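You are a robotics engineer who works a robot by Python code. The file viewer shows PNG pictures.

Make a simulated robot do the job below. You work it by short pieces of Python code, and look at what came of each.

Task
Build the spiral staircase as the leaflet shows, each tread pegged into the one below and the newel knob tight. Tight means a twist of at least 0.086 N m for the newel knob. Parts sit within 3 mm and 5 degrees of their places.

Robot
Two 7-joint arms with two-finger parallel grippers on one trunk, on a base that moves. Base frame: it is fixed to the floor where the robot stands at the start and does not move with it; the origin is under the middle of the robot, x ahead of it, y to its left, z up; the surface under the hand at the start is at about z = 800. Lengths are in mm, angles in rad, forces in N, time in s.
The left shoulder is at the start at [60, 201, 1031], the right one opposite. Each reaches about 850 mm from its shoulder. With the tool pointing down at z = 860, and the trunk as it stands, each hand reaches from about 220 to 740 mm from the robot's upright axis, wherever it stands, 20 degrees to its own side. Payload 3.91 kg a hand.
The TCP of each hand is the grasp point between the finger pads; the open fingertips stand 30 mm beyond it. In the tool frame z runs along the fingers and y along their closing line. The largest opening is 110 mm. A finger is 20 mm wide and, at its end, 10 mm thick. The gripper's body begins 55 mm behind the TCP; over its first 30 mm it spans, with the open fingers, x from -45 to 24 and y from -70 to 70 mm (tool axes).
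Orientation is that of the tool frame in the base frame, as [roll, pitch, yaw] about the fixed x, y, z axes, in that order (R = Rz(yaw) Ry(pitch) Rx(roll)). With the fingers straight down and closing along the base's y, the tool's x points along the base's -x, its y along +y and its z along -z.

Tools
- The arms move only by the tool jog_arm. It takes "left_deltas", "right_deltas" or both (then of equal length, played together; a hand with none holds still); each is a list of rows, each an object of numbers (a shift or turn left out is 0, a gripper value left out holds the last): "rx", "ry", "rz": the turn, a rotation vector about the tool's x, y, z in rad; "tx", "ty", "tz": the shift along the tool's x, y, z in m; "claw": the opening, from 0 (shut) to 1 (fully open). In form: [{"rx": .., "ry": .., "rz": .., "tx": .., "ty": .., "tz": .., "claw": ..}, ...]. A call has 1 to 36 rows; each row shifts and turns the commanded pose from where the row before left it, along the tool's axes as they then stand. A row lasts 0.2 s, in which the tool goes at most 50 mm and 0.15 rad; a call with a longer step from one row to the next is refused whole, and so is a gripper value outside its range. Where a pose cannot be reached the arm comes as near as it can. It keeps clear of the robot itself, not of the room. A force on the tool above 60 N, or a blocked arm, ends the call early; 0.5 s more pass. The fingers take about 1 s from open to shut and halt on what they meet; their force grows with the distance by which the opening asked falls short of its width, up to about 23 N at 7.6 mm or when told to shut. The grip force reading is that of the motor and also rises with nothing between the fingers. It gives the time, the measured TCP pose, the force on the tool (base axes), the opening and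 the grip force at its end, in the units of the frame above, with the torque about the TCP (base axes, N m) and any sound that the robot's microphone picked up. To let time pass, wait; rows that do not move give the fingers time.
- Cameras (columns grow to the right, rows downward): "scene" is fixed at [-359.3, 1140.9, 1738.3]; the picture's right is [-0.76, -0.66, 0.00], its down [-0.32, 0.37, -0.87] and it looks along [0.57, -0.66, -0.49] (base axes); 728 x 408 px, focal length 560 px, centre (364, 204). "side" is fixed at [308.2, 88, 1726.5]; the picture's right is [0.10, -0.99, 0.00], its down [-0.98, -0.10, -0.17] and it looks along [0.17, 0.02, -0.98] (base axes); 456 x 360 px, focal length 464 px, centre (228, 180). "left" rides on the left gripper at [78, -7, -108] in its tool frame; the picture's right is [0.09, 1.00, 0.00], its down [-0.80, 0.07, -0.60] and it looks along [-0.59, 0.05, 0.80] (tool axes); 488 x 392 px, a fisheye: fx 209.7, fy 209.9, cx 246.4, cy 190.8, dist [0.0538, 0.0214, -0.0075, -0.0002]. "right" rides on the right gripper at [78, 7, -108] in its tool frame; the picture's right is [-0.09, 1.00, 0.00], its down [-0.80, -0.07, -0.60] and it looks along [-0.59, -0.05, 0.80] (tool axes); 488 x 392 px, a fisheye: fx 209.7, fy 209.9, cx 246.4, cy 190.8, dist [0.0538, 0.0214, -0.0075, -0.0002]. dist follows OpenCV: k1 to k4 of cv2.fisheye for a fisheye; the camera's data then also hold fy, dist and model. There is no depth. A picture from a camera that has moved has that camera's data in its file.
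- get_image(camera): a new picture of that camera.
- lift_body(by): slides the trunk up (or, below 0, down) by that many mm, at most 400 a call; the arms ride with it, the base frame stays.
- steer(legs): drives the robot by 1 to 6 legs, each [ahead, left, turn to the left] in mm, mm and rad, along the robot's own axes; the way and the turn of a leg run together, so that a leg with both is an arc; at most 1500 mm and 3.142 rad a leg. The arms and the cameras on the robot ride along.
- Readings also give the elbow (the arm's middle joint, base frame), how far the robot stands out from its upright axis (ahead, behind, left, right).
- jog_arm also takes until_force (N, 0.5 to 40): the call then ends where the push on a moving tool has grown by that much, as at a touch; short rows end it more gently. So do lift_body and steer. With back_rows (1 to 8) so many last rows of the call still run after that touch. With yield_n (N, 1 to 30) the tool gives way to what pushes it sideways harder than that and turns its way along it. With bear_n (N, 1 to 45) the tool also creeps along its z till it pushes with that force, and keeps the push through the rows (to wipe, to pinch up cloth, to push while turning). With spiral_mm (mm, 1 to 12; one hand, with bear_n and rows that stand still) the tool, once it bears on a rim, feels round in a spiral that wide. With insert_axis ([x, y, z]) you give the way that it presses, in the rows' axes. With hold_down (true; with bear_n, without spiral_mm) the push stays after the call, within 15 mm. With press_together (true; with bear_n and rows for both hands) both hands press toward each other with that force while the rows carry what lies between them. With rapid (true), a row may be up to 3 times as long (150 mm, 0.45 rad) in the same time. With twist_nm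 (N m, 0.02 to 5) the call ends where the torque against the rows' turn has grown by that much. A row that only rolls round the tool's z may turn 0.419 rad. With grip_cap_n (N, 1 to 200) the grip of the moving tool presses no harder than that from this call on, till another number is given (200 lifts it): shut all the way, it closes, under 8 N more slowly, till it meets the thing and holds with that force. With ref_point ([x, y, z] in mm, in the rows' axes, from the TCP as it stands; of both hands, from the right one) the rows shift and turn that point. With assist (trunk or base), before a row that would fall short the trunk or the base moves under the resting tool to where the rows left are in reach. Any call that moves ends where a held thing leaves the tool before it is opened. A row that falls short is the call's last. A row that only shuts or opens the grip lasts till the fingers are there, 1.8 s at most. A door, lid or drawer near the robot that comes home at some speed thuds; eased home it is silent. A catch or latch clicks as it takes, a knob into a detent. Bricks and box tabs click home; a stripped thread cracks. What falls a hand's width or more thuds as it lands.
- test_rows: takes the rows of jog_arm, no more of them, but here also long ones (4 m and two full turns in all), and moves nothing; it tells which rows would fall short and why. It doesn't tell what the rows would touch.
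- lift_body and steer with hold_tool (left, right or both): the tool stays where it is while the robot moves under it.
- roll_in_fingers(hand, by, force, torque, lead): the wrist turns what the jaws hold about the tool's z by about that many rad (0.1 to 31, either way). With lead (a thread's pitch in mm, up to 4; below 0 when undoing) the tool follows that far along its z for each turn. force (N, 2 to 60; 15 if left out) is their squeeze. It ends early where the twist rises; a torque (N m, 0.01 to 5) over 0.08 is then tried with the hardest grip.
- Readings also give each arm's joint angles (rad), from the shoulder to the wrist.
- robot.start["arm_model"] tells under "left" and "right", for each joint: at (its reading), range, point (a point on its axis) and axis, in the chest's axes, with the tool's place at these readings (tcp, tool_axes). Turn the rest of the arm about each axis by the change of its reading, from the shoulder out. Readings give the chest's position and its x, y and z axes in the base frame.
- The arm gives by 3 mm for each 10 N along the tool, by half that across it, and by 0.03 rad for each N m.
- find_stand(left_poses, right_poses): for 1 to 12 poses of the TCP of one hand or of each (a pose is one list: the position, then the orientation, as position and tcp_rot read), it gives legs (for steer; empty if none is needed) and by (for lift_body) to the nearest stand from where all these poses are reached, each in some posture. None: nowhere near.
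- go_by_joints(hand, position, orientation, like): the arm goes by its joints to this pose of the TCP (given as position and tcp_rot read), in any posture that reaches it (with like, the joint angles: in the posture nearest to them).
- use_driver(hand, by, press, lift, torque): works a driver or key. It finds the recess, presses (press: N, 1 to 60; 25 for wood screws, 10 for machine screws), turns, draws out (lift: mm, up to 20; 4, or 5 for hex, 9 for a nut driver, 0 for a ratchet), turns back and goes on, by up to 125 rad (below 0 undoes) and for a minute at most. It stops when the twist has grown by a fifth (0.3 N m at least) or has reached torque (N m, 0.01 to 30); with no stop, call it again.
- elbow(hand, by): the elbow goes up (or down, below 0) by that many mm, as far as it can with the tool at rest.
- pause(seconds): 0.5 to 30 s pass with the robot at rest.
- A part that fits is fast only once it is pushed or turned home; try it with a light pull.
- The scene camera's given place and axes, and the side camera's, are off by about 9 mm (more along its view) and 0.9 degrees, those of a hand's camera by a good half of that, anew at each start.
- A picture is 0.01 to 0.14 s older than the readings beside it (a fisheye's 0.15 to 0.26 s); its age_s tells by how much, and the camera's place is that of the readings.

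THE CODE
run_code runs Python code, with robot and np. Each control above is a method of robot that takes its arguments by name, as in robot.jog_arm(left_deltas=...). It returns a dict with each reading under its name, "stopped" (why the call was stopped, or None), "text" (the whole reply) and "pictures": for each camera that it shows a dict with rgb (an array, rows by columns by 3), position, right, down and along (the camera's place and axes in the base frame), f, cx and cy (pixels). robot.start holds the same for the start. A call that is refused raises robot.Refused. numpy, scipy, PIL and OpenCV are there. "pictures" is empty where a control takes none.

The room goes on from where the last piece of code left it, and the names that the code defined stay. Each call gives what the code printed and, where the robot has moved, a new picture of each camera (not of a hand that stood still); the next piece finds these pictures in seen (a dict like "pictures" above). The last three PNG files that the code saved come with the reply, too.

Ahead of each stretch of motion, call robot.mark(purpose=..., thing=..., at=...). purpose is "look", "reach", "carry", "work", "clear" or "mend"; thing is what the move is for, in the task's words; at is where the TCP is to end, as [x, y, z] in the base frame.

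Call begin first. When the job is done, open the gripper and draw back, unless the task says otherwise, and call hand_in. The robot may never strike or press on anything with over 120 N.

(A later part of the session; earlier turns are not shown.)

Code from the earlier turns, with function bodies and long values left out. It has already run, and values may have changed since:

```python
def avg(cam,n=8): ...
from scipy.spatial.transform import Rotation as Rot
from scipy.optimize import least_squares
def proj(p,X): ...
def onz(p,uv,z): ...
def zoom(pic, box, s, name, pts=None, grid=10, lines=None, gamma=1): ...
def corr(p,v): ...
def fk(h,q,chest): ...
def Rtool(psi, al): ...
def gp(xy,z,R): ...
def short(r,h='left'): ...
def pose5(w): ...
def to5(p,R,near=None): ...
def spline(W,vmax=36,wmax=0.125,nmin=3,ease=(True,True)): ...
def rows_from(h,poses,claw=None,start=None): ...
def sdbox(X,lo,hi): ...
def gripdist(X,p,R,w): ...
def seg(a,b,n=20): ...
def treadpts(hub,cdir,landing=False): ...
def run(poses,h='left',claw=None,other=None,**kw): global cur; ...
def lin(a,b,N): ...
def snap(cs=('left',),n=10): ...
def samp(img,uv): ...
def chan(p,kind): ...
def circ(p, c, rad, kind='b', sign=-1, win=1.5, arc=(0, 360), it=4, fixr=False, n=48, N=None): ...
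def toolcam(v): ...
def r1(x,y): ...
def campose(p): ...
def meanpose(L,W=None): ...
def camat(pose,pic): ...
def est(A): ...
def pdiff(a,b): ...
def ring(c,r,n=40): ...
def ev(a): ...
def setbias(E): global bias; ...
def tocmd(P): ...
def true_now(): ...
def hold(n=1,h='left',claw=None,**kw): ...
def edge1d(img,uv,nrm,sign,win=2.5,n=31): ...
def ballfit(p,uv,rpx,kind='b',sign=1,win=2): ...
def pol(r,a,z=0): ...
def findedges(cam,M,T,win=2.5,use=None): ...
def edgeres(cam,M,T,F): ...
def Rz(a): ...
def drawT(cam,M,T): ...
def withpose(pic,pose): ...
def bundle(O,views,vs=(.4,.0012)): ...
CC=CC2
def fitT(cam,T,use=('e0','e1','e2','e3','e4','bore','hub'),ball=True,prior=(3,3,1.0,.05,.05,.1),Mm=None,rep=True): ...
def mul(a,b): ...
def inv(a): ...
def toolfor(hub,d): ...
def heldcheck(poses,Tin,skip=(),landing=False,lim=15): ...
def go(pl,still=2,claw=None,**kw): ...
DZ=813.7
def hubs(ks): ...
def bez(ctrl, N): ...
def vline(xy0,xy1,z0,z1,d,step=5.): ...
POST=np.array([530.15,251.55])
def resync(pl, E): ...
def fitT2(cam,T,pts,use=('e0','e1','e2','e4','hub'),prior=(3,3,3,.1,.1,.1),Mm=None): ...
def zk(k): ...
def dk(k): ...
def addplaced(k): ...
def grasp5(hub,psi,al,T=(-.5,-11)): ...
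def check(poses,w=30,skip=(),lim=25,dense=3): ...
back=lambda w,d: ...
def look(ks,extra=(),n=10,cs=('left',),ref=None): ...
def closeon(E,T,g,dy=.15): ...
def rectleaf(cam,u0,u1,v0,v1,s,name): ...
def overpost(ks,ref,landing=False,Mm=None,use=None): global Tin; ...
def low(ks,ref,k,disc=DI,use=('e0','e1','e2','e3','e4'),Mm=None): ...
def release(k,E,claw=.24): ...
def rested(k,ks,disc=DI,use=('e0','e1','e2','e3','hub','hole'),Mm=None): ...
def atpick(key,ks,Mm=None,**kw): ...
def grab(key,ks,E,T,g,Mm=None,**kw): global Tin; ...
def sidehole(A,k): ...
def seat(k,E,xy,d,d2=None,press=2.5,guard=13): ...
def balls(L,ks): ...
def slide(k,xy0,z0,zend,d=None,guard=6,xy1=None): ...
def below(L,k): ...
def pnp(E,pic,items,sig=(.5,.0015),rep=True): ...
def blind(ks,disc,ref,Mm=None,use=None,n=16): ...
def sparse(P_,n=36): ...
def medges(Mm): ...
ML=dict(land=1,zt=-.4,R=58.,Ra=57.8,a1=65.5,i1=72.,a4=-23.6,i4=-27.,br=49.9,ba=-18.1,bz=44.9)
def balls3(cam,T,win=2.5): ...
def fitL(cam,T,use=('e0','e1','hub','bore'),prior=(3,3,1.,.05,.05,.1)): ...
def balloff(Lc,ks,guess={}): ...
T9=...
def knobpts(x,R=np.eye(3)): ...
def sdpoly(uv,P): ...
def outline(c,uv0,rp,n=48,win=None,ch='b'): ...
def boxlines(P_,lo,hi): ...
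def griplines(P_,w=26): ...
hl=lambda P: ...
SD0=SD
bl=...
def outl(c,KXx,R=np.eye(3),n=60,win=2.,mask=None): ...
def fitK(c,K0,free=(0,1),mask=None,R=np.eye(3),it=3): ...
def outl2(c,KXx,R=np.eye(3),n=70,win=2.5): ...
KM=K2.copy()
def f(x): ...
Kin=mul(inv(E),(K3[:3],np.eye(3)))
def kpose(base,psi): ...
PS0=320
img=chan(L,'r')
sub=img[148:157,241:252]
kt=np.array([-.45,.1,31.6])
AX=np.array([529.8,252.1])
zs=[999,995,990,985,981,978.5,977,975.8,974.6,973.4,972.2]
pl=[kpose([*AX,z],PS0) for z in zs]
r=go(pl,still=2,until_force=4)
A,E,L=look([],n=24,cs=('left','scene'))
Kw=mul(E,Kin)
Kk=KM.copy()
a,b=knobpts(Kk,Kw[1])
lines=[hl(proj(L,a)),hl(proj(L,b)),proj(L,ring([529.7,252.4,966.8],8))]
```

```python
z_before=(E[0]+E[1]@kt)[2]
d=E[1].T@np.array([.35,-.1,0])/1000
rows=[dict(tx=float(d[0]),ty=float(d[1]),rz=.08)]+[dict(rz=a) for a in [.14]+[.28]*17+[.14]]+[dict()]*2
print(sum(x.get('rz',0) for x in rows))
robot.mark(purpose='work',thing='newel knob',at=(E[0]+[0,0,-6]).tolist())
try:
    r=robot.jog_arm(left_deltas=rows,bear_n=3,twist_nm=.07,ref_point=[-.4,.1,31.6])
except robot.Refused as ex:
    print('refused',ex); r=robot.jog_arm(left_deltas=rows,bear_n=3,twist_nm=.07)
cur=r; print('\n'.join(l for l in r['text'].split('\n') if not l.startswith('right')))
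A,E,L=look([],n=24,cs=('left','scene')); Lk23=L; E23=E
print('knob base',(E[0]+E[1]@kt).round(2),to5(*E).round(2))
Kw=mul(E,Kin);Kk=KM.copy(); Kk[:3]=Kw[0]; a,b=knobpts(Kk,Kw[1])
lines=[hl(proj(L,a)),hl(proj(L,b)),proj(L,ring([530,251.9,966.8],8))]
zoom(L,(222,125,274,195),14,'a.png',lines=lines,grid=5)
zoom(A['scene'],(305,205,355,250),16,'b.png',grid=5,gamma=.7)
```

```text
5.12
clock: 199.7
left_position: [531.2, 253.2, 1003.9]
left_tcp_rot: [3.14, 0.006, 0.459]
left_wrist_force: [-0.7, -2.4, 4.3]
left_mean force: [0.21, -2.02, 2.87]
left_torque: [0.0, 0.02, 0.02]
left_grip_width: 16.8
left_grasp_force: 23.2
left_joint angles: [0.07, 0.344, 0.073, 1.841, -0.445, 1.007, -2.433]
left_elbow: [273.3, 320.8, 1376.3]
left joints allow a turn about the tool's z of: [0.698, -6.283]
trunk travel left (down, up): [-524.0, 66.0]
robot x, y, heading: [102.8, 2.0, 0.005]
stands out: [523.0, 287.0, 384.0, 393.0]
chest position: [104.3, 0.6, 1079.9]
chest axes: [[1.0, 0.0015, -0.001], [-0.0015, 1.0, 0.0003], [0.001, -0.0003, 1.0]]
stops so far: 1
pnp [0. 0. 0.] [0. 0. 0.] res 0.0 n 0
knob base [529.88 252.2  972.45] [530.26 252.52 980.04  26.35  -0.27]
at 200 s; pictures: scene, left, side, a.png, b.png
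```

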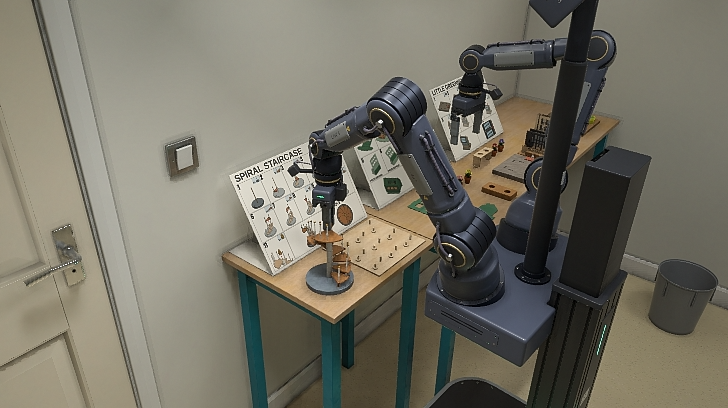

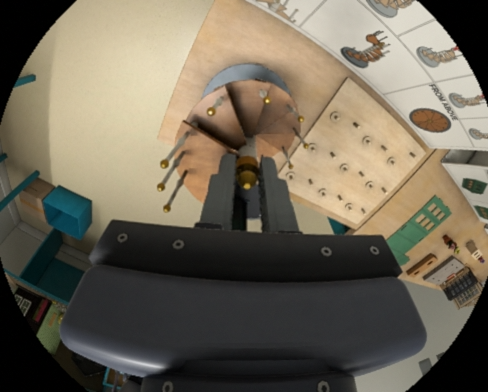

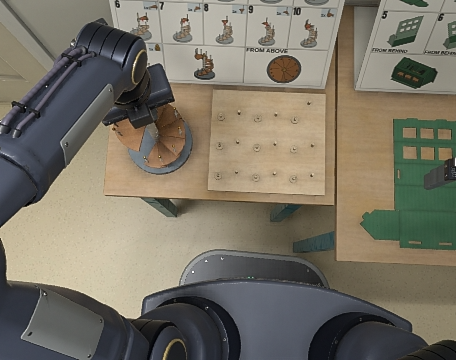

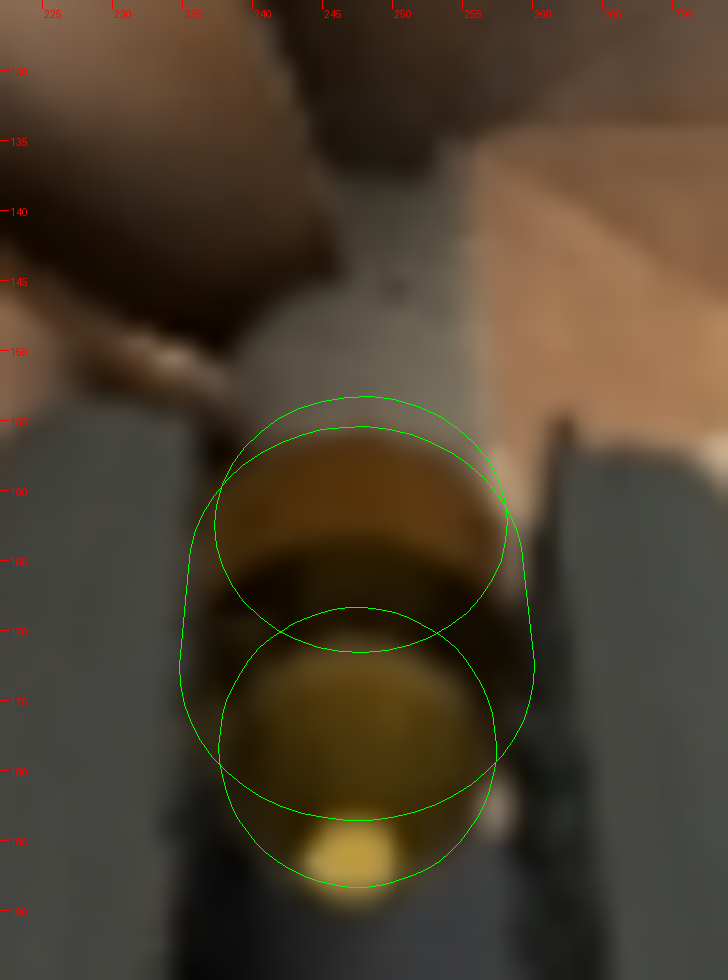

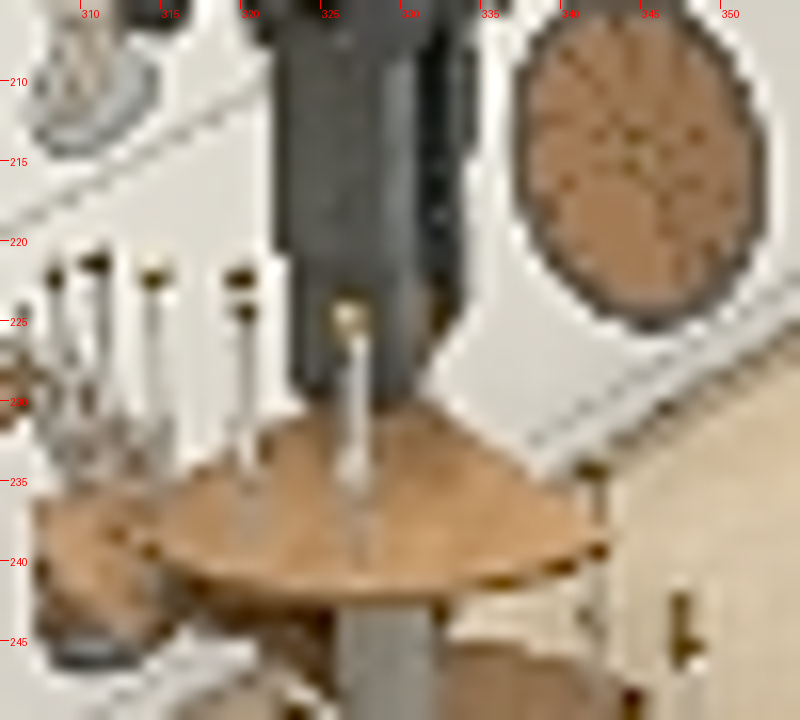

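```python
def show(r):
    global cur; cur=r
    print('\n'.join(l for l in r['text'].split('\n') if not l.startswith(('right','trunk travel','robot x','stands','chest axes'))))
d=E[1].T@np.array([0,-.3,0])/1000
r=robot.jog_arm(left_deltas=[dict(tz=-.001,tx=float(d[0]),ty=float(d[1])),dict(tz=-.0009),{},{},{}]); show(r)
A,E,L=look([],n=24,cs=('left',)); Lk24=L; E24=E
print('knob base',(E[0]+E[1]@kt).round(2),to5(*E).round(2))
for Lc in (Lk23,Lk24):
    print([ballfit(Lc,np.array(uv,float),4,win=2.5)[0].round(2) for uv in [(164,163),(161,187),(166,208),(211,111),(267,99),(301,118)]])
```

```text
clock: 200.7
left_position: [531.1, 253.2, 1003.9]
left_tcp_rot: [3.14, 0.004, 0.461]
left_wrist_force: [2.2, -1.3, -1.4]
left_mean force: [1.08, -0.95, -1.06]
left_torque: [0.01, -0.03, 0.01]
left_grip_width: 16.8
left_grasp_force: 22.5
left_joint angles: [0.068, 0.34, 0.073, 1.843, -0.445, 1.005, -2.429]
left_elbow: [276.8, 319.6, 1378.1]
left joints allow a turn about the tool's z of: [0.698, -6.283]
chest position: [103.6, -0.2, 1080.3]
stops so far: 1
pnp [0. 0. 0.] [0. 0. 0.] res 0.0 n 0
knob base [529.79 252.23 972.48] [530.17 252.55 980.08  26.49  -0.2 ]
[array([164.56, 164.13]), array([161.04, 187.06]), array([167.09, 208.18]), array([211.13, 111.76]), array([267.27, 100.65]), array([301.03, 119.42])]
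[array([164.57, 163.94]), array([161.03, 186.77]), array([166.91, 208.28]), array([211.28, 111.69]), array([267.32, 100.77]), array([301.11, 119.58])]
at 201 s; pictures: scene, side
```

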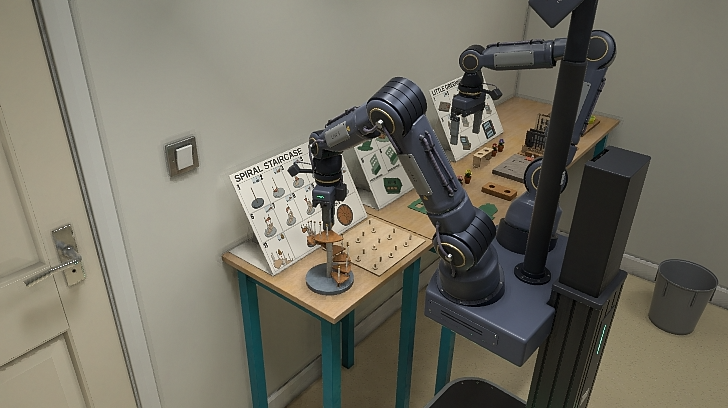

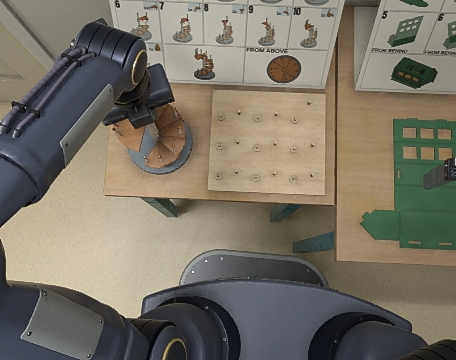

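```python
r=robot.jog_arm(left_deltas=[dict(tz=-.001),{},{},{}]); show(r)
A,E,L=look([],n=24,cs=('left',)); Lk25=L; E25=E
print('knob base',(E[0]+E[1]@kt).round(2),to5(*E).round(2))
for Lc in (Lk24,Lk25):
    print([ballfit(Lc,np.array(uv,float),4,win=2.5)[0].round(2) for uv in [(164,163),(161,187),(166,208),(211,111),(267,99),(301,118)]])
```

```text
clock: 201.6
left_position: [531.2, 253.4, 1003.9]
left_tcp_rot: [3.14, 0.004, 0.461]
left_wrist_force: [0.2, -0.2, -4.9]
left_mean force: [0.24, -0.9, -4.22]
left_torque: [-0.03, -0.01, -0.02]
left_grip_width: 16.8
left_grasp_force: 23.2
left_joint angles: [0.068, 0.342, 0.073, 1.841, -0.445, 1.009, -2.429]
left_elbow: [276.8, 319.6, 1378.1]
left joints allow a turn about the tool's z of: [0.698, -6.283]
chest position: [103.5, 0.0, 1080.3]
stops so far: 1
pnp [0. 0. 0.] [0. 0. 0.] res 0.0 n 0
knob base [529.91 252.41 972.47] [530.29 252.73 980.07  26.5   -0.24]
[array([164.57, 163.94]), array([161.03, 186.77]), array([166.91, 208.28]), array([211.28, 111.69]), array([267.32, 100.77]), array([301.11, 119.58])]
[array([164.53, 163.8 ]), array([160.96, 186.79]), array([166.98, 207.96]), array([211.21, 111.71]), array([267.28, 100.88]), array([301.14, 119.62])]
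at 202 s; pictures: scene, side
```

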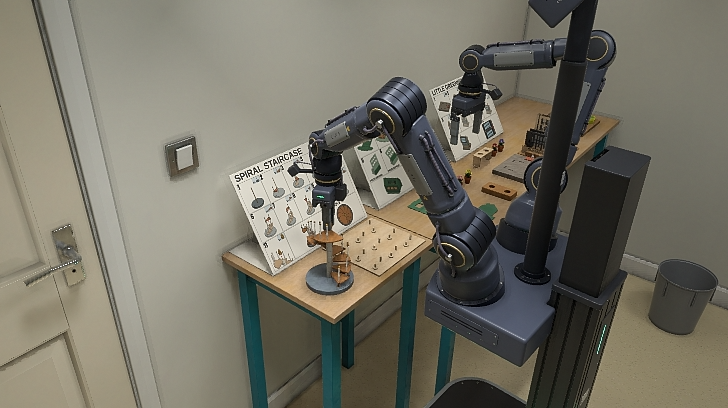

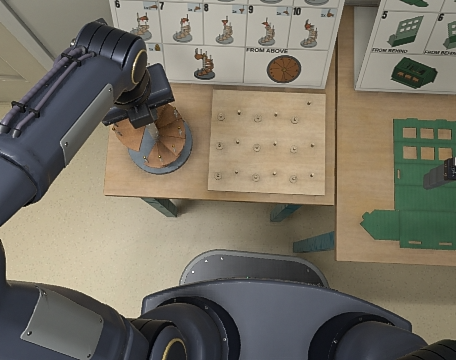

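```python
print('disc',circ(Lk25,[*POST,DZ],65.3,'rb',1,win=3,arc=(-25,75),n=80,fixr=True))
rows=[dict(tz=.0015,tx=-.0003),dict(claw=.228)]+[dict(rz=-a) for a in (.2,.4,.4,.4,.4,.4,.2)]
r=robot.jog_arm(left_deltas=rows); show(r)
r=robot.roll_in_fingers(hand='left',by=12.57,force=15,torque=.07,lead=.8); show(r)
A,E,L=look([],n=24,cs=('left','scene')); Lk26=L; E26=E
print(to5(*E).round(2))
def knobz(L,E,ax,z0,fr=None):
    K=KM.copy(); K[:2]=ax; K[2]=z0
    for it in range(2):
        a,b=knobpts(K); P=hl(np.vstack([proj(L,a),proj(L,b)])); cen=P.mean(0)
        d=np.r_[0,np.cumsum(np.linalg.norm(np.diff(P,axis=0),axis=1))]; s=np.linspace(0,d[-1],70,endpoint=False); uv=np.c_[np.interp(s,d,P[:,0]),np.interp(s,d,P[:,1])]
        t=np.roll(uv,-1,0)-np.roll(uv,1,0); t/=np.linalg.norm(t,axis=1)[:,None]; N=np.c_[t[:,1],-t[:,0]]; N*=np.sign((N*(uv-cen)).sum(1))[:,None]
        o,ok,g=edge1d(chan(L,'b'),uv,N,1,2.5); o=o[ok&(g>.4*np.median(g))]
        def f(x):
            y=K.copy(); y[2]=x[0]; y[:2]=ax+x[1]*E[1][:2,1]; a,b=knobpts(y); return np.minimum(sdpoly(o,proj(L,a)),sdpoly(o,proj(L,b)))-x[2]
        s=least_squares(f,[K[2],0,0],loss='cauchy',f_scale=.4); K[2]=s.x[0]; K[:2]=ax+s.x[1]*E[1][:2,1]
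    print('knob',K[:3].round(2),'bias',s.x[2].round(2),'in tool',(E[1].T@(K[:3]-E[0])).round(2)); return K,o
K,o=knobz(L,E,POST,971)
a,b=knobpts(K); zoom(L,(215,135,285,200),13,'a.png',pts=o,lines=[hl(proj(L,a)),hl(proj(L,b))],grid=5)
zoom(A['scene'],(295,205,375,300),11,'b.png',grid=5,gamma=.7)
```

```text
disc (array([529.695, 252.061, 813.7  ]), 65.3, 0.10318735613270405, 80)
clock: 204.3
left_position: [529.3, 250.5, 1003.8]
left_tcp_rot: [-3.14, 0.0, 2.862]
left_wrist_force: [0.8, 0.0, 0.9]
left_torque: [-0.02, -0.01, -0.02]
left_grip_width: 24.9
left_grasp_force: 0.0
left_joint angles: [-0.251, 0.354, -0.318, 1.845, -0.291, 0.96, -0.161]
left_elbow: [277.5, 283.7, 1388.7]
left joints allow a turn about the tool's z of: [3.142, -4.363]
chest position: [103.4, -0.2, 1080.3]
stops so far: 1
clock: 248.7
left_position: [529.2, 253.0, 1002.1]
left_tcp_rot: [-3.137, 0.005, 2.846]
left_wrist_force: [0.3, -0.2, 0.8]
left_mean force: [0.45, -0.24, -0.34]
left_torque: [-0.02, 0.04, 0.0]
left_grip_width: 27.3
left_grasp_force: 0.0
left_joint angles: [-0.122, 0.342, -0.166, 1.854, -0.353, 0.965, -0.127]
left_elbow: [273.9, 300.7, 1386.1]
chest position: [103.3, -0.2, 1080.3]
stops so far: 1
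fingers rolled: 12.566
strokes: 6
pnp [0. 0. 0.] [0. 0. 0.] res 0.0 n 0
[530.01 252.88 978.53 163.08  -0.32]
knob [530.52 252.78 970.45] bias -0.13 in tool [-0.48  0.1  32.08]
at 249 s; pictures: scene, left, side, a.png, b.png
```

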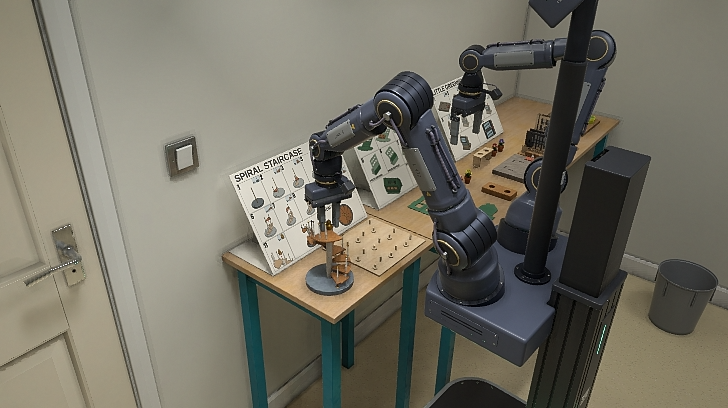

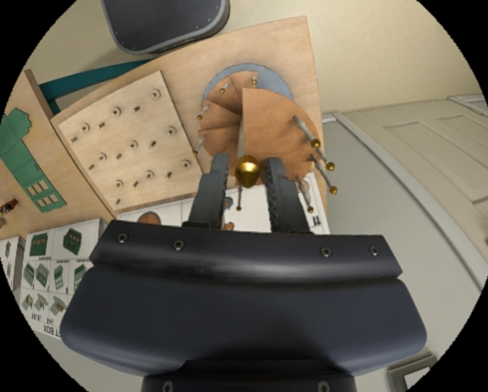

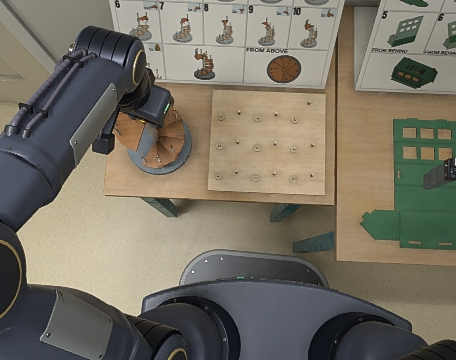

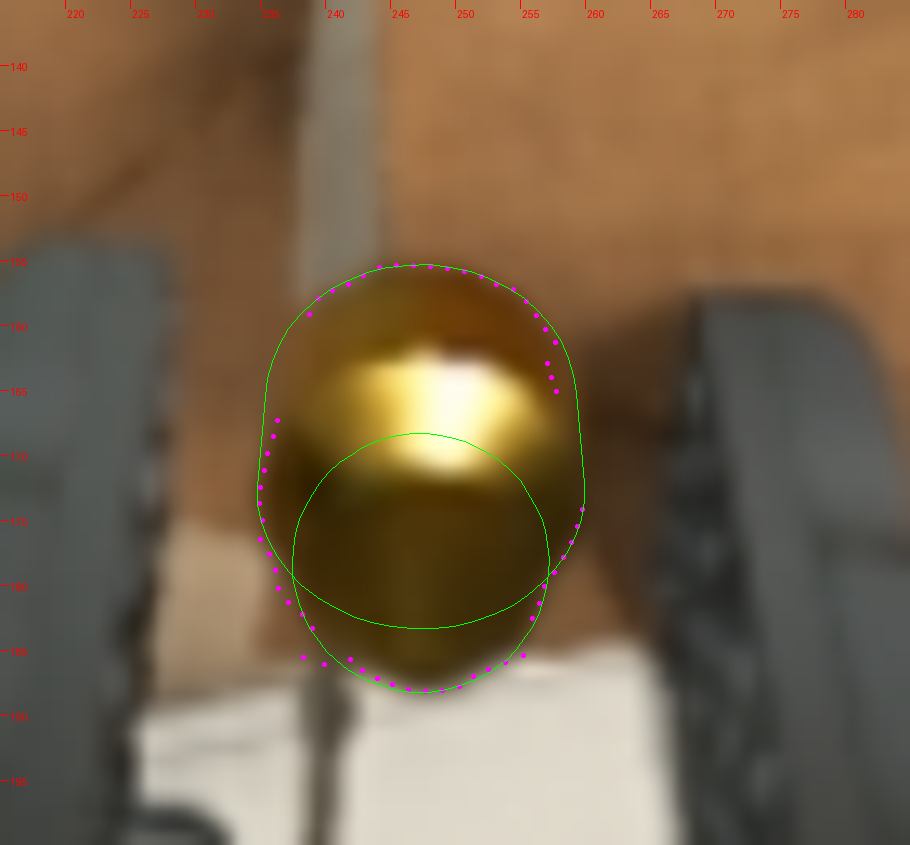

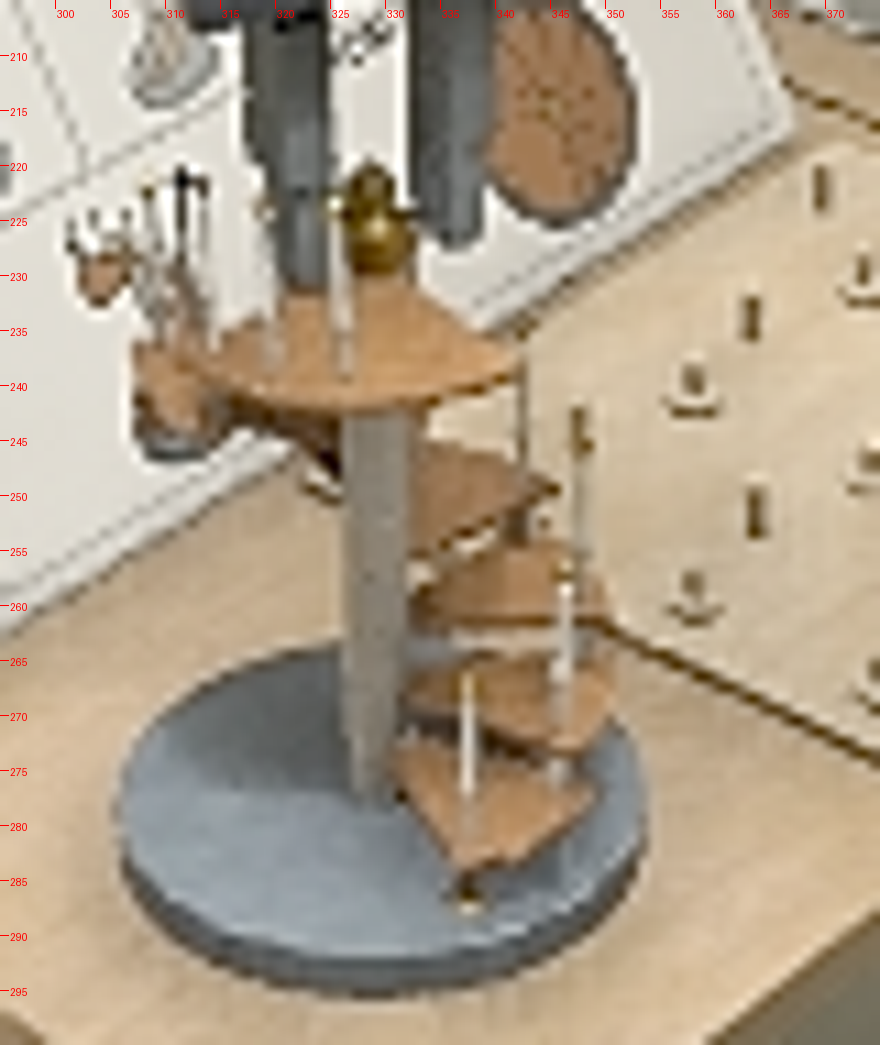

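```python
dc=circ(L,[*POST,DZ],65.3,'rb',1,win=4,arc=(120,215),n=80,fixr=True); print('disc',dc)
SD=corr(avg('side',16),CC['side'])
for S_ in (SD0,SD): print('side disc',circ(S_,[*POST,DZ],65.3,'rb',1,win=3,arc=(170,290),n=80,fixr=True))
def ballang(c,cen,guess,idx):
    out=[]
    for uv,i in zip(guess,idx):
        b=bl[i]; B=ballfit(c,np.array(uv,float),2.6*c['f']/np.linalg.norm(b-c['position']),win=2); X=np.ravel(onz(c,B[0],b[2]))[:2]-cen
        a0=np.degrees(np.arctan2(*(b[:2]-POST)[::-1])); out.append((i+1,round(float(np.hypot(*X)),1),round(float((np.degrees(np.arctan2(X[1],X[0]))-a0+180)%360-180),1)))
    return out
zoom(L,(180,50,350,230),5.5,'a.png',pts=np.vstack([proj(L,bl),proj(L,ring([*POST,DZ],65.3))]))
zoom(SD,(100,80,200,180),9,'b.png',pts=np.vstack([proj(SD,bl),proj(SD,ring([*POST,DZ],65.3))]))
zoom(SD0,(100,80,200,180),9,'c.png',pts=np.vstack([proj(SD,bl),proj(SD,ring([*POST,DZ],65.3))]))
```

```text
disc (array([530.89 , 252.918, 813.7  ]), 65.3, 0.06852259301856294, 80)
side disc (array([528.483, 250.265, 813.7  ]), 65.3, 0.1093164739311385, 80)
side disc (array([527.707, 251.264, 813.7  ]), 65.3, 0.11810889345491804, 80)
at 249 s; pictures: a.png, b.png, c.png
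```

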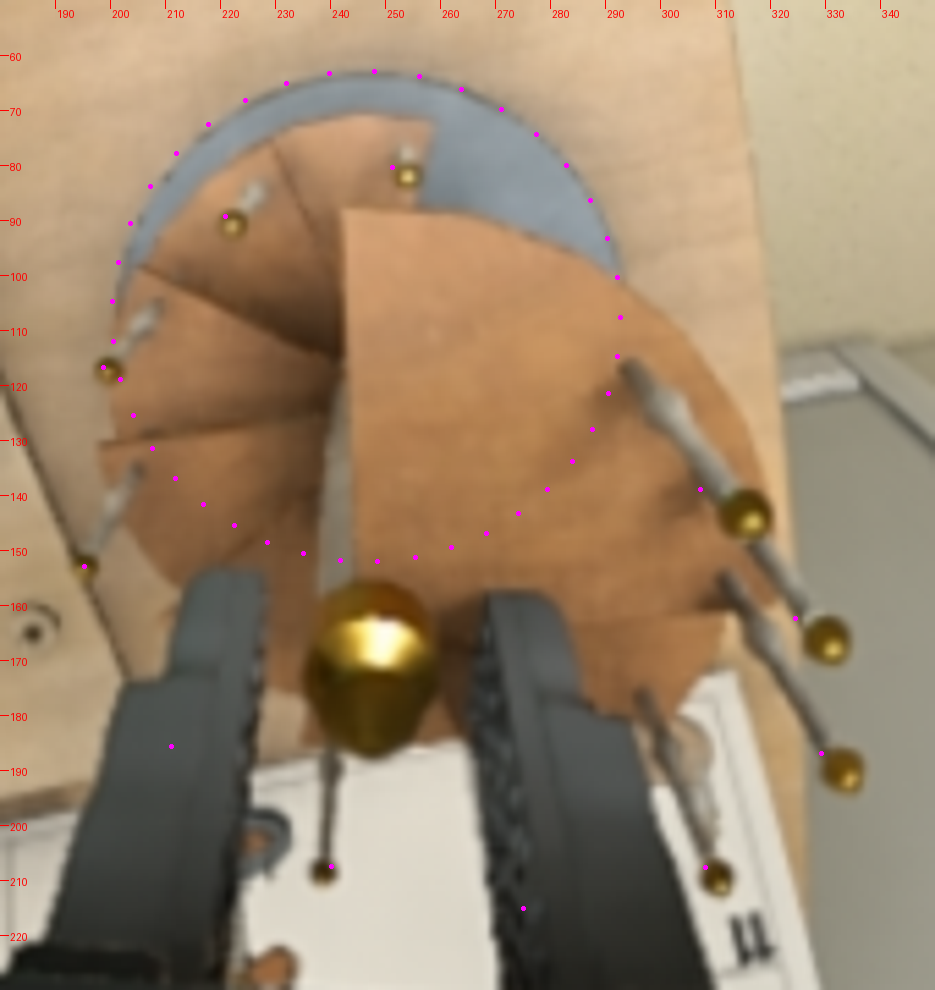

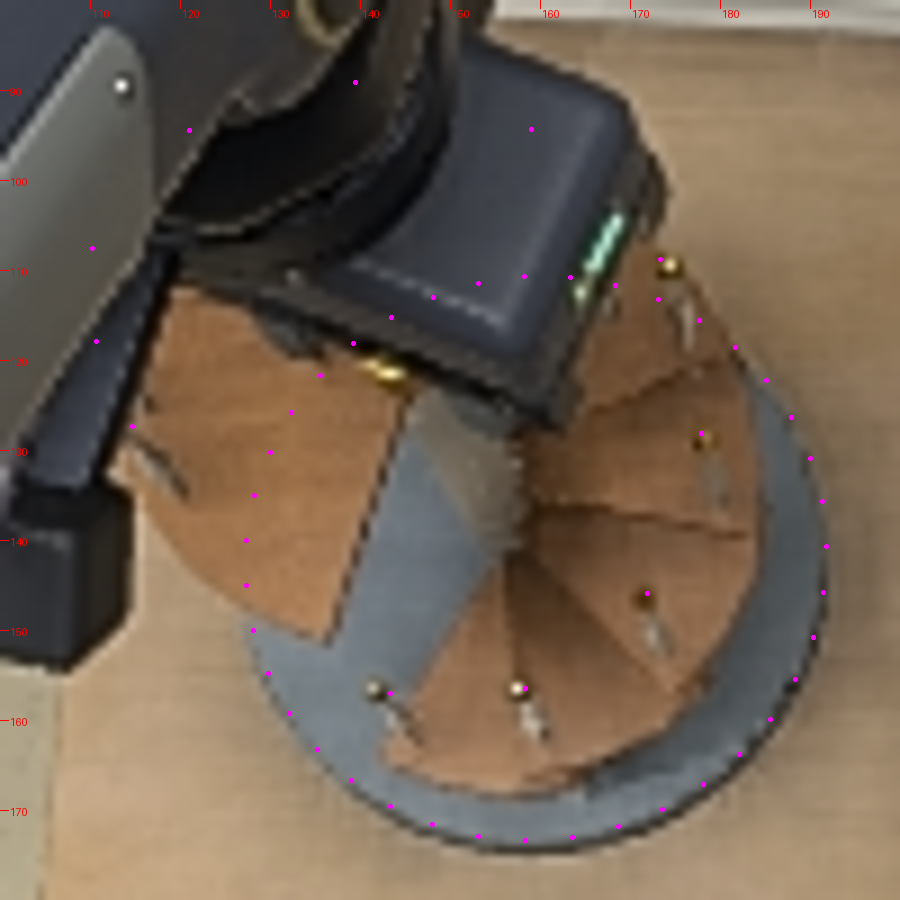

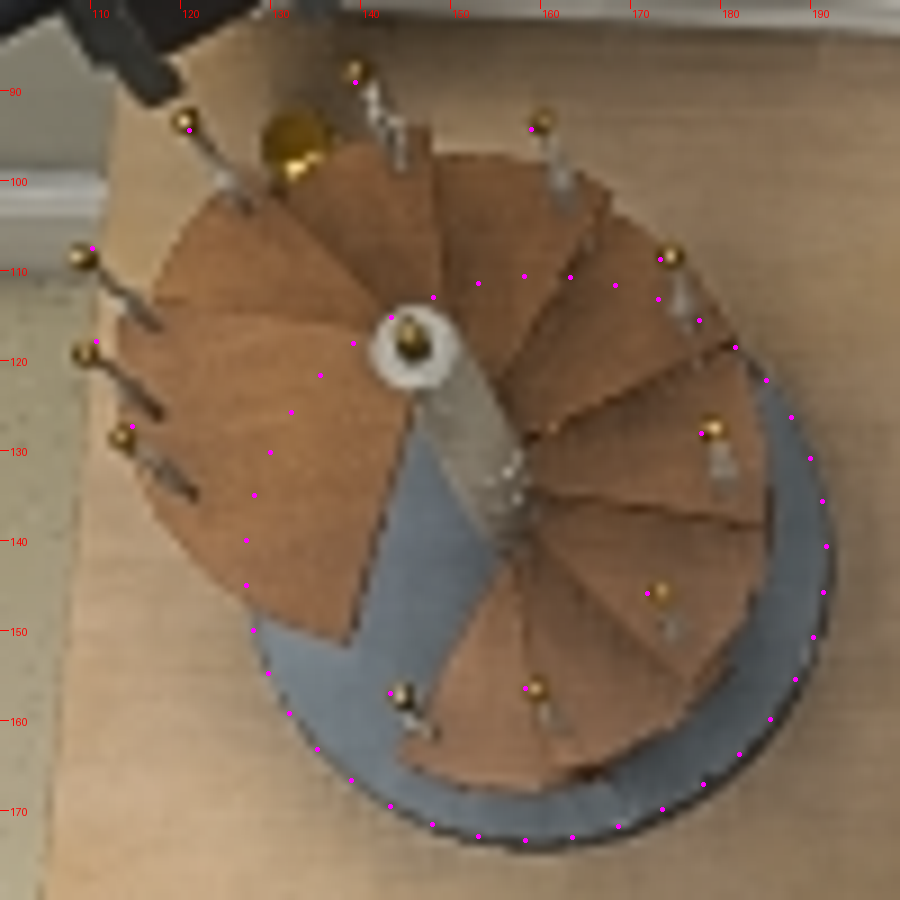

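```python
SC26=A['scene']; SD26=SD
robot.mark(purpose='work',thing='newel knob',at=(E[0]+[0,0,-4]).tolist())
r=robot.roll_in_fingers(hand='left',by=18.85,force=12,torque=.13,lead=1.0); show(r)
A,E,L=look([],n=24,cs=('left','scene')); Lk27=L; E27=E; SC27=A['scene']
print(to5(*E).round(2))
dc=circ(L,[530.5,253,DZ],65.3,'rb',1,win=4,arc=(to5(*E)[3]%360-45,to5(*E)[3]%360+45),n=80,fixr=True); print('disc',dc)
SD=corr(avg('side',16),CC['side']); print('side disc',circ(SD,[528,251,DZ],65.3,'rb',1,win=3,arc=(170,290),n=80,fixr=True))
K,o=knobz(L,E,dc[0][:2],967)
a,b=knobpts(K); zoom(L,(180,50,350,230),5.5,'a.png',pts=proj(L,bl),lines=[hl(proj(L,a)),hl(proj(L,b))])
zoom(A['scene'],(295,205,375,300),11,'b.png',grid=5,gamma=.7)
```

```text
clock: 295.8
left_position: [528.8, 254.0, 1002.6]
left_tcp_rot: [-3.142, 0.007, 0.994]
left_wrist_force: [-0.9, 0.7, 0.0]
left_mean force: [0.35, -0.31, -0.17]
left_torque: [0.02, 0.01, 0.01]
left_grip_width: 27.6
left_grasp_force: 0.0
left_joint angles: [0.169, 0.342, 0.188, 1.85, -0.483, 1.018, -1.869]
left_elbow: [274.5, 331.7, 1372.4]
chest position: [103.3, -0.1, 1080.3]
stops so far: 1
fingers rolled: 11.17
strokes: 6
stopped: the twist at the wrist rose to the torque asked for
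pnp [0. 0. 0.] [0. 0. 0.] res 0.0 n 0
[527.99 253.92 978.5   57.    -0.42]
disc (array([529.467, 255.233, 813.7  ]), 65.3, 0.04807555822824708, 80)
side disc (array([527.559, 254.044, 813.7  ]), 65.3, 0.10369945016351423, 80)
knob [529.19 255.41 969.5 ] bias -0.11 in tool [ 1.97  0.2  32.98]
at 296 s; pictures: scene, left, side, a.png, b.png
```

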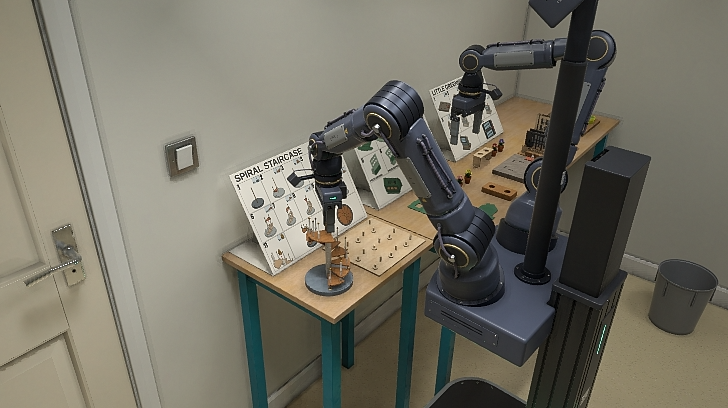

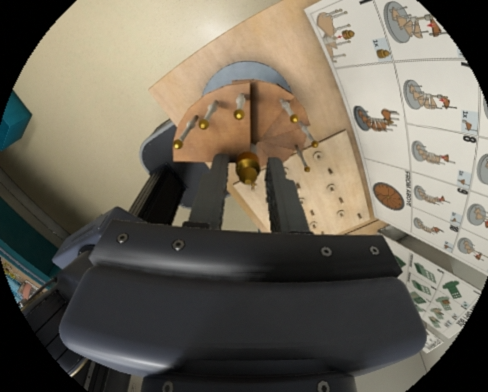

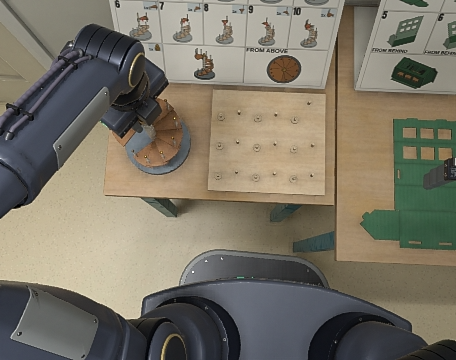

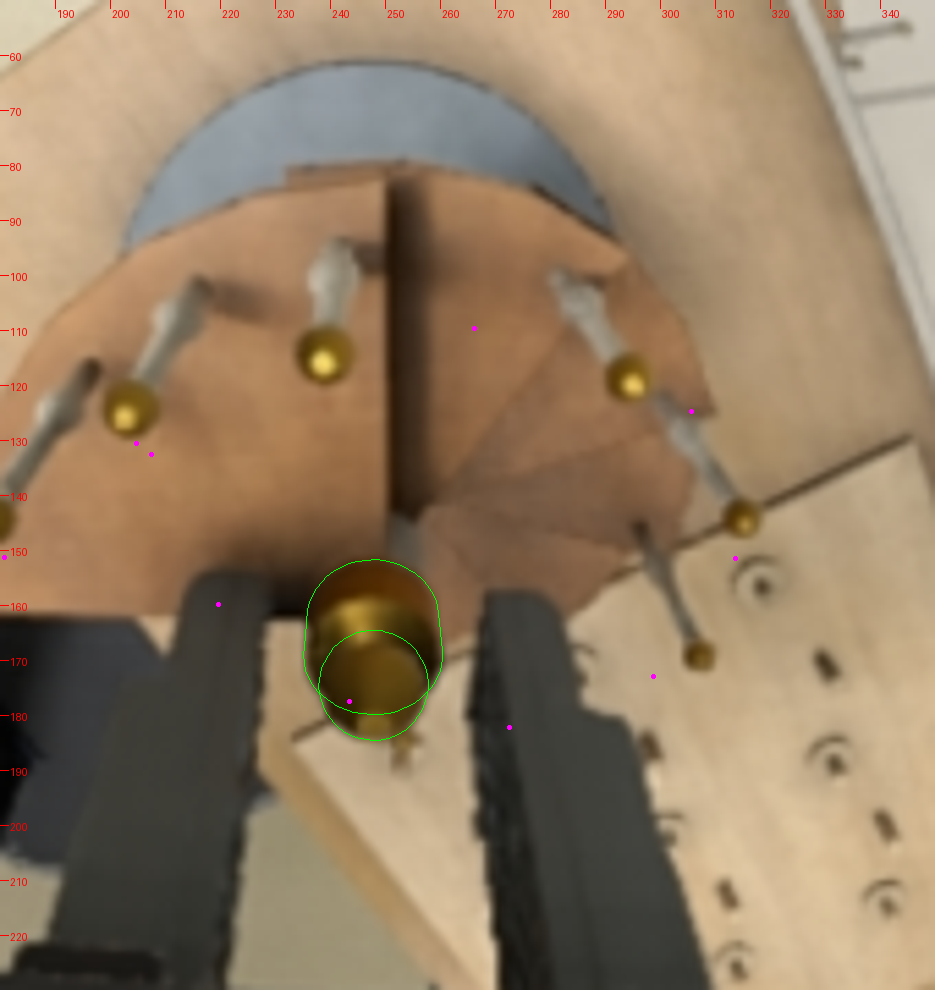

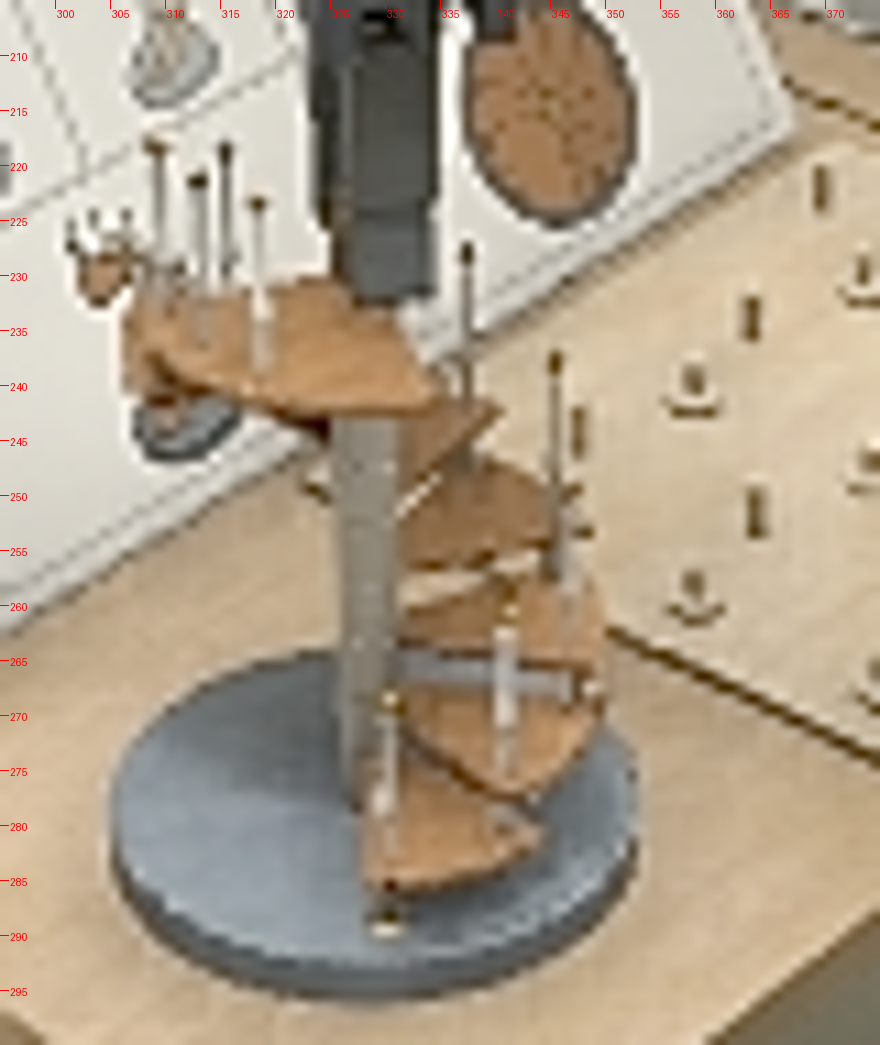

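```python
BLr=bl-np.r_[POST,0]   # balls relative to the axis
def stair(x): return BLr@Rz(x[2]).T+[x[0],x[1],x[3] if len(x)>3 else 0]
G={10:(178,144.5),9:(203.8,124.3),8:(239,114.6),7:(294.3,118.3),6:(314.8,144.2),5:(307.3,169)}
obs={}
for i,uv in G.items():
    B=ballfit(L,np.array(uv,float),2.6*L['f']/np.linalg.norm(stair([529,255,-26])[i]-L['position']),win=2); obs[i]=B[0]; print(i+1,B[0].round(2),round(B[1],2))
ids=list(obs); U=np.array([obs[i] for i in ids])
for x0 in ([529,255,-26.],[529,255,-26.,0]):
    s=least_squares(lambda x:(proj(L,stair(x)[ids])-U).ravel(),x0); print(s.x.round(2),s.fun.round(2))
    for i in ids:
        b=stair(s.x)[i]; d=np.ravel(onz(L,obs[i],b[2]))-b; er=np.r_[b[:2]-s.x[:2],0]; er/=np.linalg.norm(er); print('  ',i+1,'radial %.2f tang %.2f'%(d@er,d@np.cross([0,0,1],er)))
XS=s.x
SD27=SD
zoom(SD,(100,80,200,180),9,'b.png',pts=proj(SD,stair(XS)))
zoom(L,(160,50,340,230),5.5,'a.png',pts=proj(L,stair(XS)))
zoom(L,(222,135,274,195),16,'c.png',gamma=.6,grid=5)
```

```text
11 [177.95 144.51] 4.78
10 [203.72 124.48] 5.18
9 [239.16 114.6 ] 5.32
8 [294.26 118.87] 4.28
7 [314.91 144.38] 3.56
6 [307.18 169.33] 2.87
[529.09 254.5  -22.46] [ 0.09  0.32 -0.34  0.05 -0.53 -0.43  0.65 -0.56  0.52  0.37 -0.13  0.94]
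   11 radial 0.14 tang -0.12
   10 radial -0.05 tang -0.16
   9 radial -0.23 tang -0.22
   8 radial -0.46 tang 0.12
   7 radial -0.28 tang 0.40
   6 radial -0.23 tang 0.88
[528.97 254.24 -22.39  -0.85] [ 0.61  0.22 -0.03  0.1  -0.54 -0.32  0.24 -0.57  0.11  0.17 -0.38  0.65]
   11 radial 0.31 tang 0.12
   10 radial 0.04 tang -0.04
   9 radial -0.18 tang -0.23
   8 radial -0.34 tang -0.08
   7 radial -0.04 tang 0.15
   6 radial 0.09 tang 0.67
at 296 s; pictures: b.png, a.png, c.png
```

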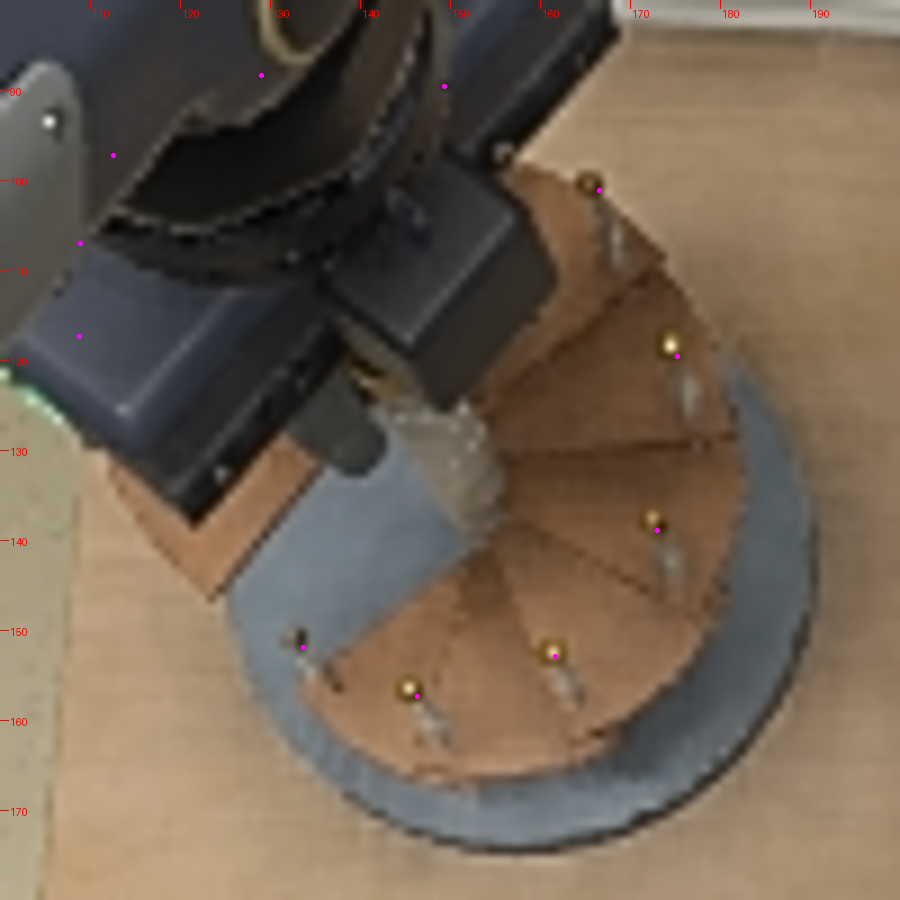

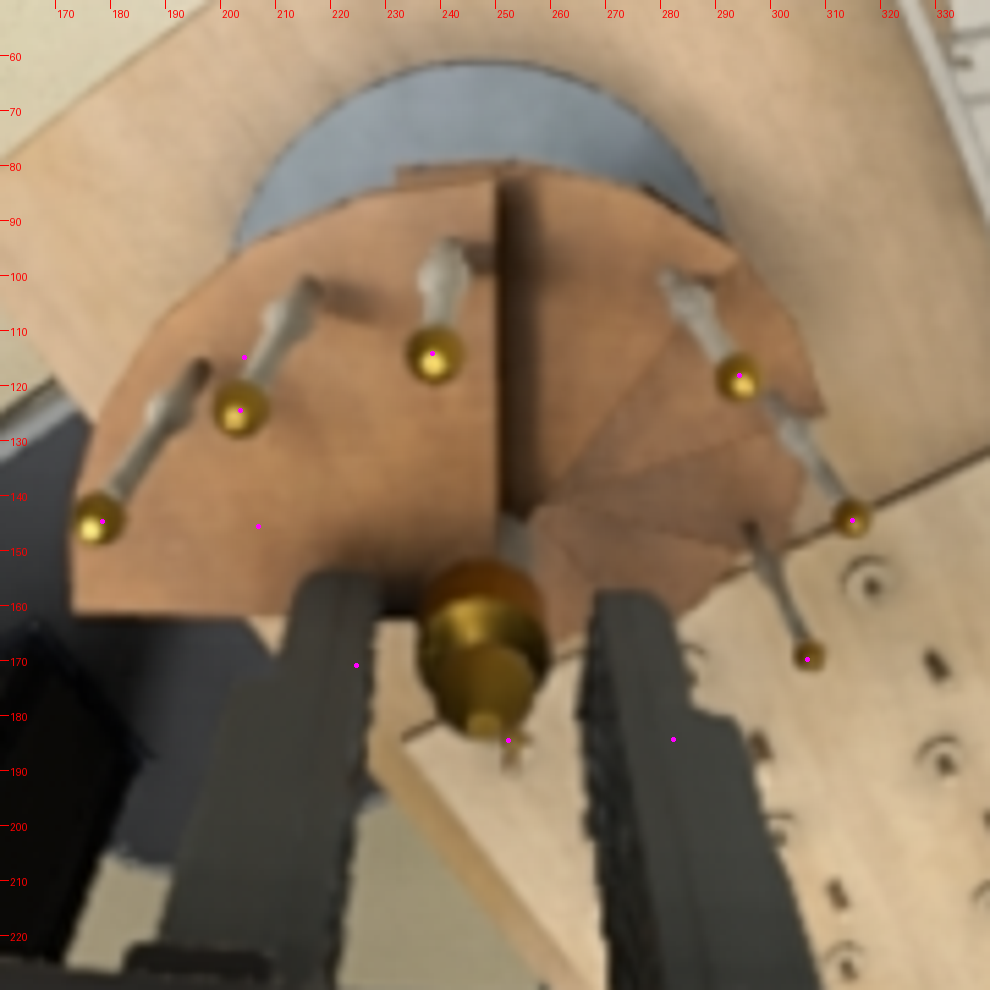

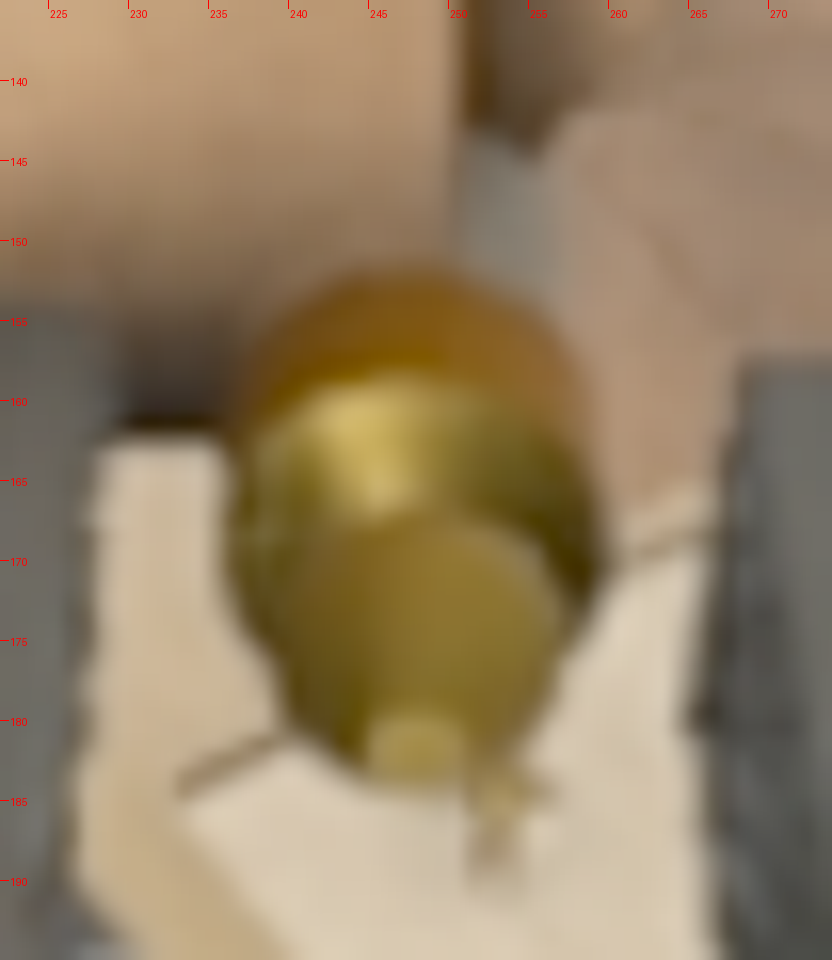

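```python
print(r['text'][-400:])
T9n=(np.array([529.0,254.3,966.0]),Rz(dk(9)-22.4))
medges1=medges
def medges(Mm):
    Es=medges1(Mm)
    if 'land' in Mm and Mm.get('cut'): Es=[(m[0][7:],m[1][7:],'b',1,m[4]) if m[4]=='e0' else ((m[0],m[1],'r',-1,m[4]) if m[4]=='e4' else m) for m in Es]
    return Es
ML['cut']=1
T9n=fitL(L,T9n,use=('e0','e4'),prior=(2,2,1.,.004,.004,.1))
K,o=knobz(L,E,T9n[0][:2],967)
print('gap',K[2]-T9n[0][2])
a,b=knobpts(K); zoom(L,(165,70,285,200),8,'a.png',pts=np.vstack([drawT(L,ML,T9n),o]),lines=[hl(proj(L,a)),hl(proj(L,b))],gamma=.7)
ML['cut']=0
# same for the picture before
T9m=fitL(Lk26,(np.array([530.3,253,966.6]),Rot.from_rotvec(np.radians(2.5)*ev(dk(9)+110)).as_matrix()@Rz(dk(9)-3)),use=('e0','e1'),prior=(2,2,1.,.1,.1,.1))
K_,o_=knobz(Lk26,E26,T9m[0][:2]-[-.2,.35],970); print('gap before',K_[2]-T9m[0][2])
```

```text
07]
right_elbow: [143.6, -325.5, 1395.4]
trunk travel left (down, up): [-524.0, 66.0]
robot x, y, heading: [102.8, 2.0, 0.005]
stands out: [487.0, 287.0, 397.0, 393.0]
chest position: [103.3, -0.1, 1080.3]
chest axes: [[1.0, 0.0015, -0.0013], [-0.0015, 1.0, -0.0001], [0.0013, 0.0001, 1.0]]
stops so far: 1
fingers rolled: 11.17
strokes: 6
stopped: the twist at the wrist rose to the torque asked for
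hub [529.32 255.46 966.15] dir 84.94 tilt [-0.57 -1.15] res 0.06 balls [ 0.02 -0.07 -0.09  0.05  0.09 -0.  ]
knob [529.25 255.51 969.7 ] bias -0.14 in tool [ 2.08  0.2  32.78]
gap 3.5510745932385817
hub [531.55 253.18 966.6 ] dir 106.68 tilt [-0.93  1.94] res 0.11 balls [ 0.06 -3.2   0.07 -0.05 -0.13  0.08]
knob [531.66 252.54 968.56] bias 0.1 in tool [-1.62  0.2  33.98]
gap before 1.967325841015736
at 296 s; pictures: a.png
```

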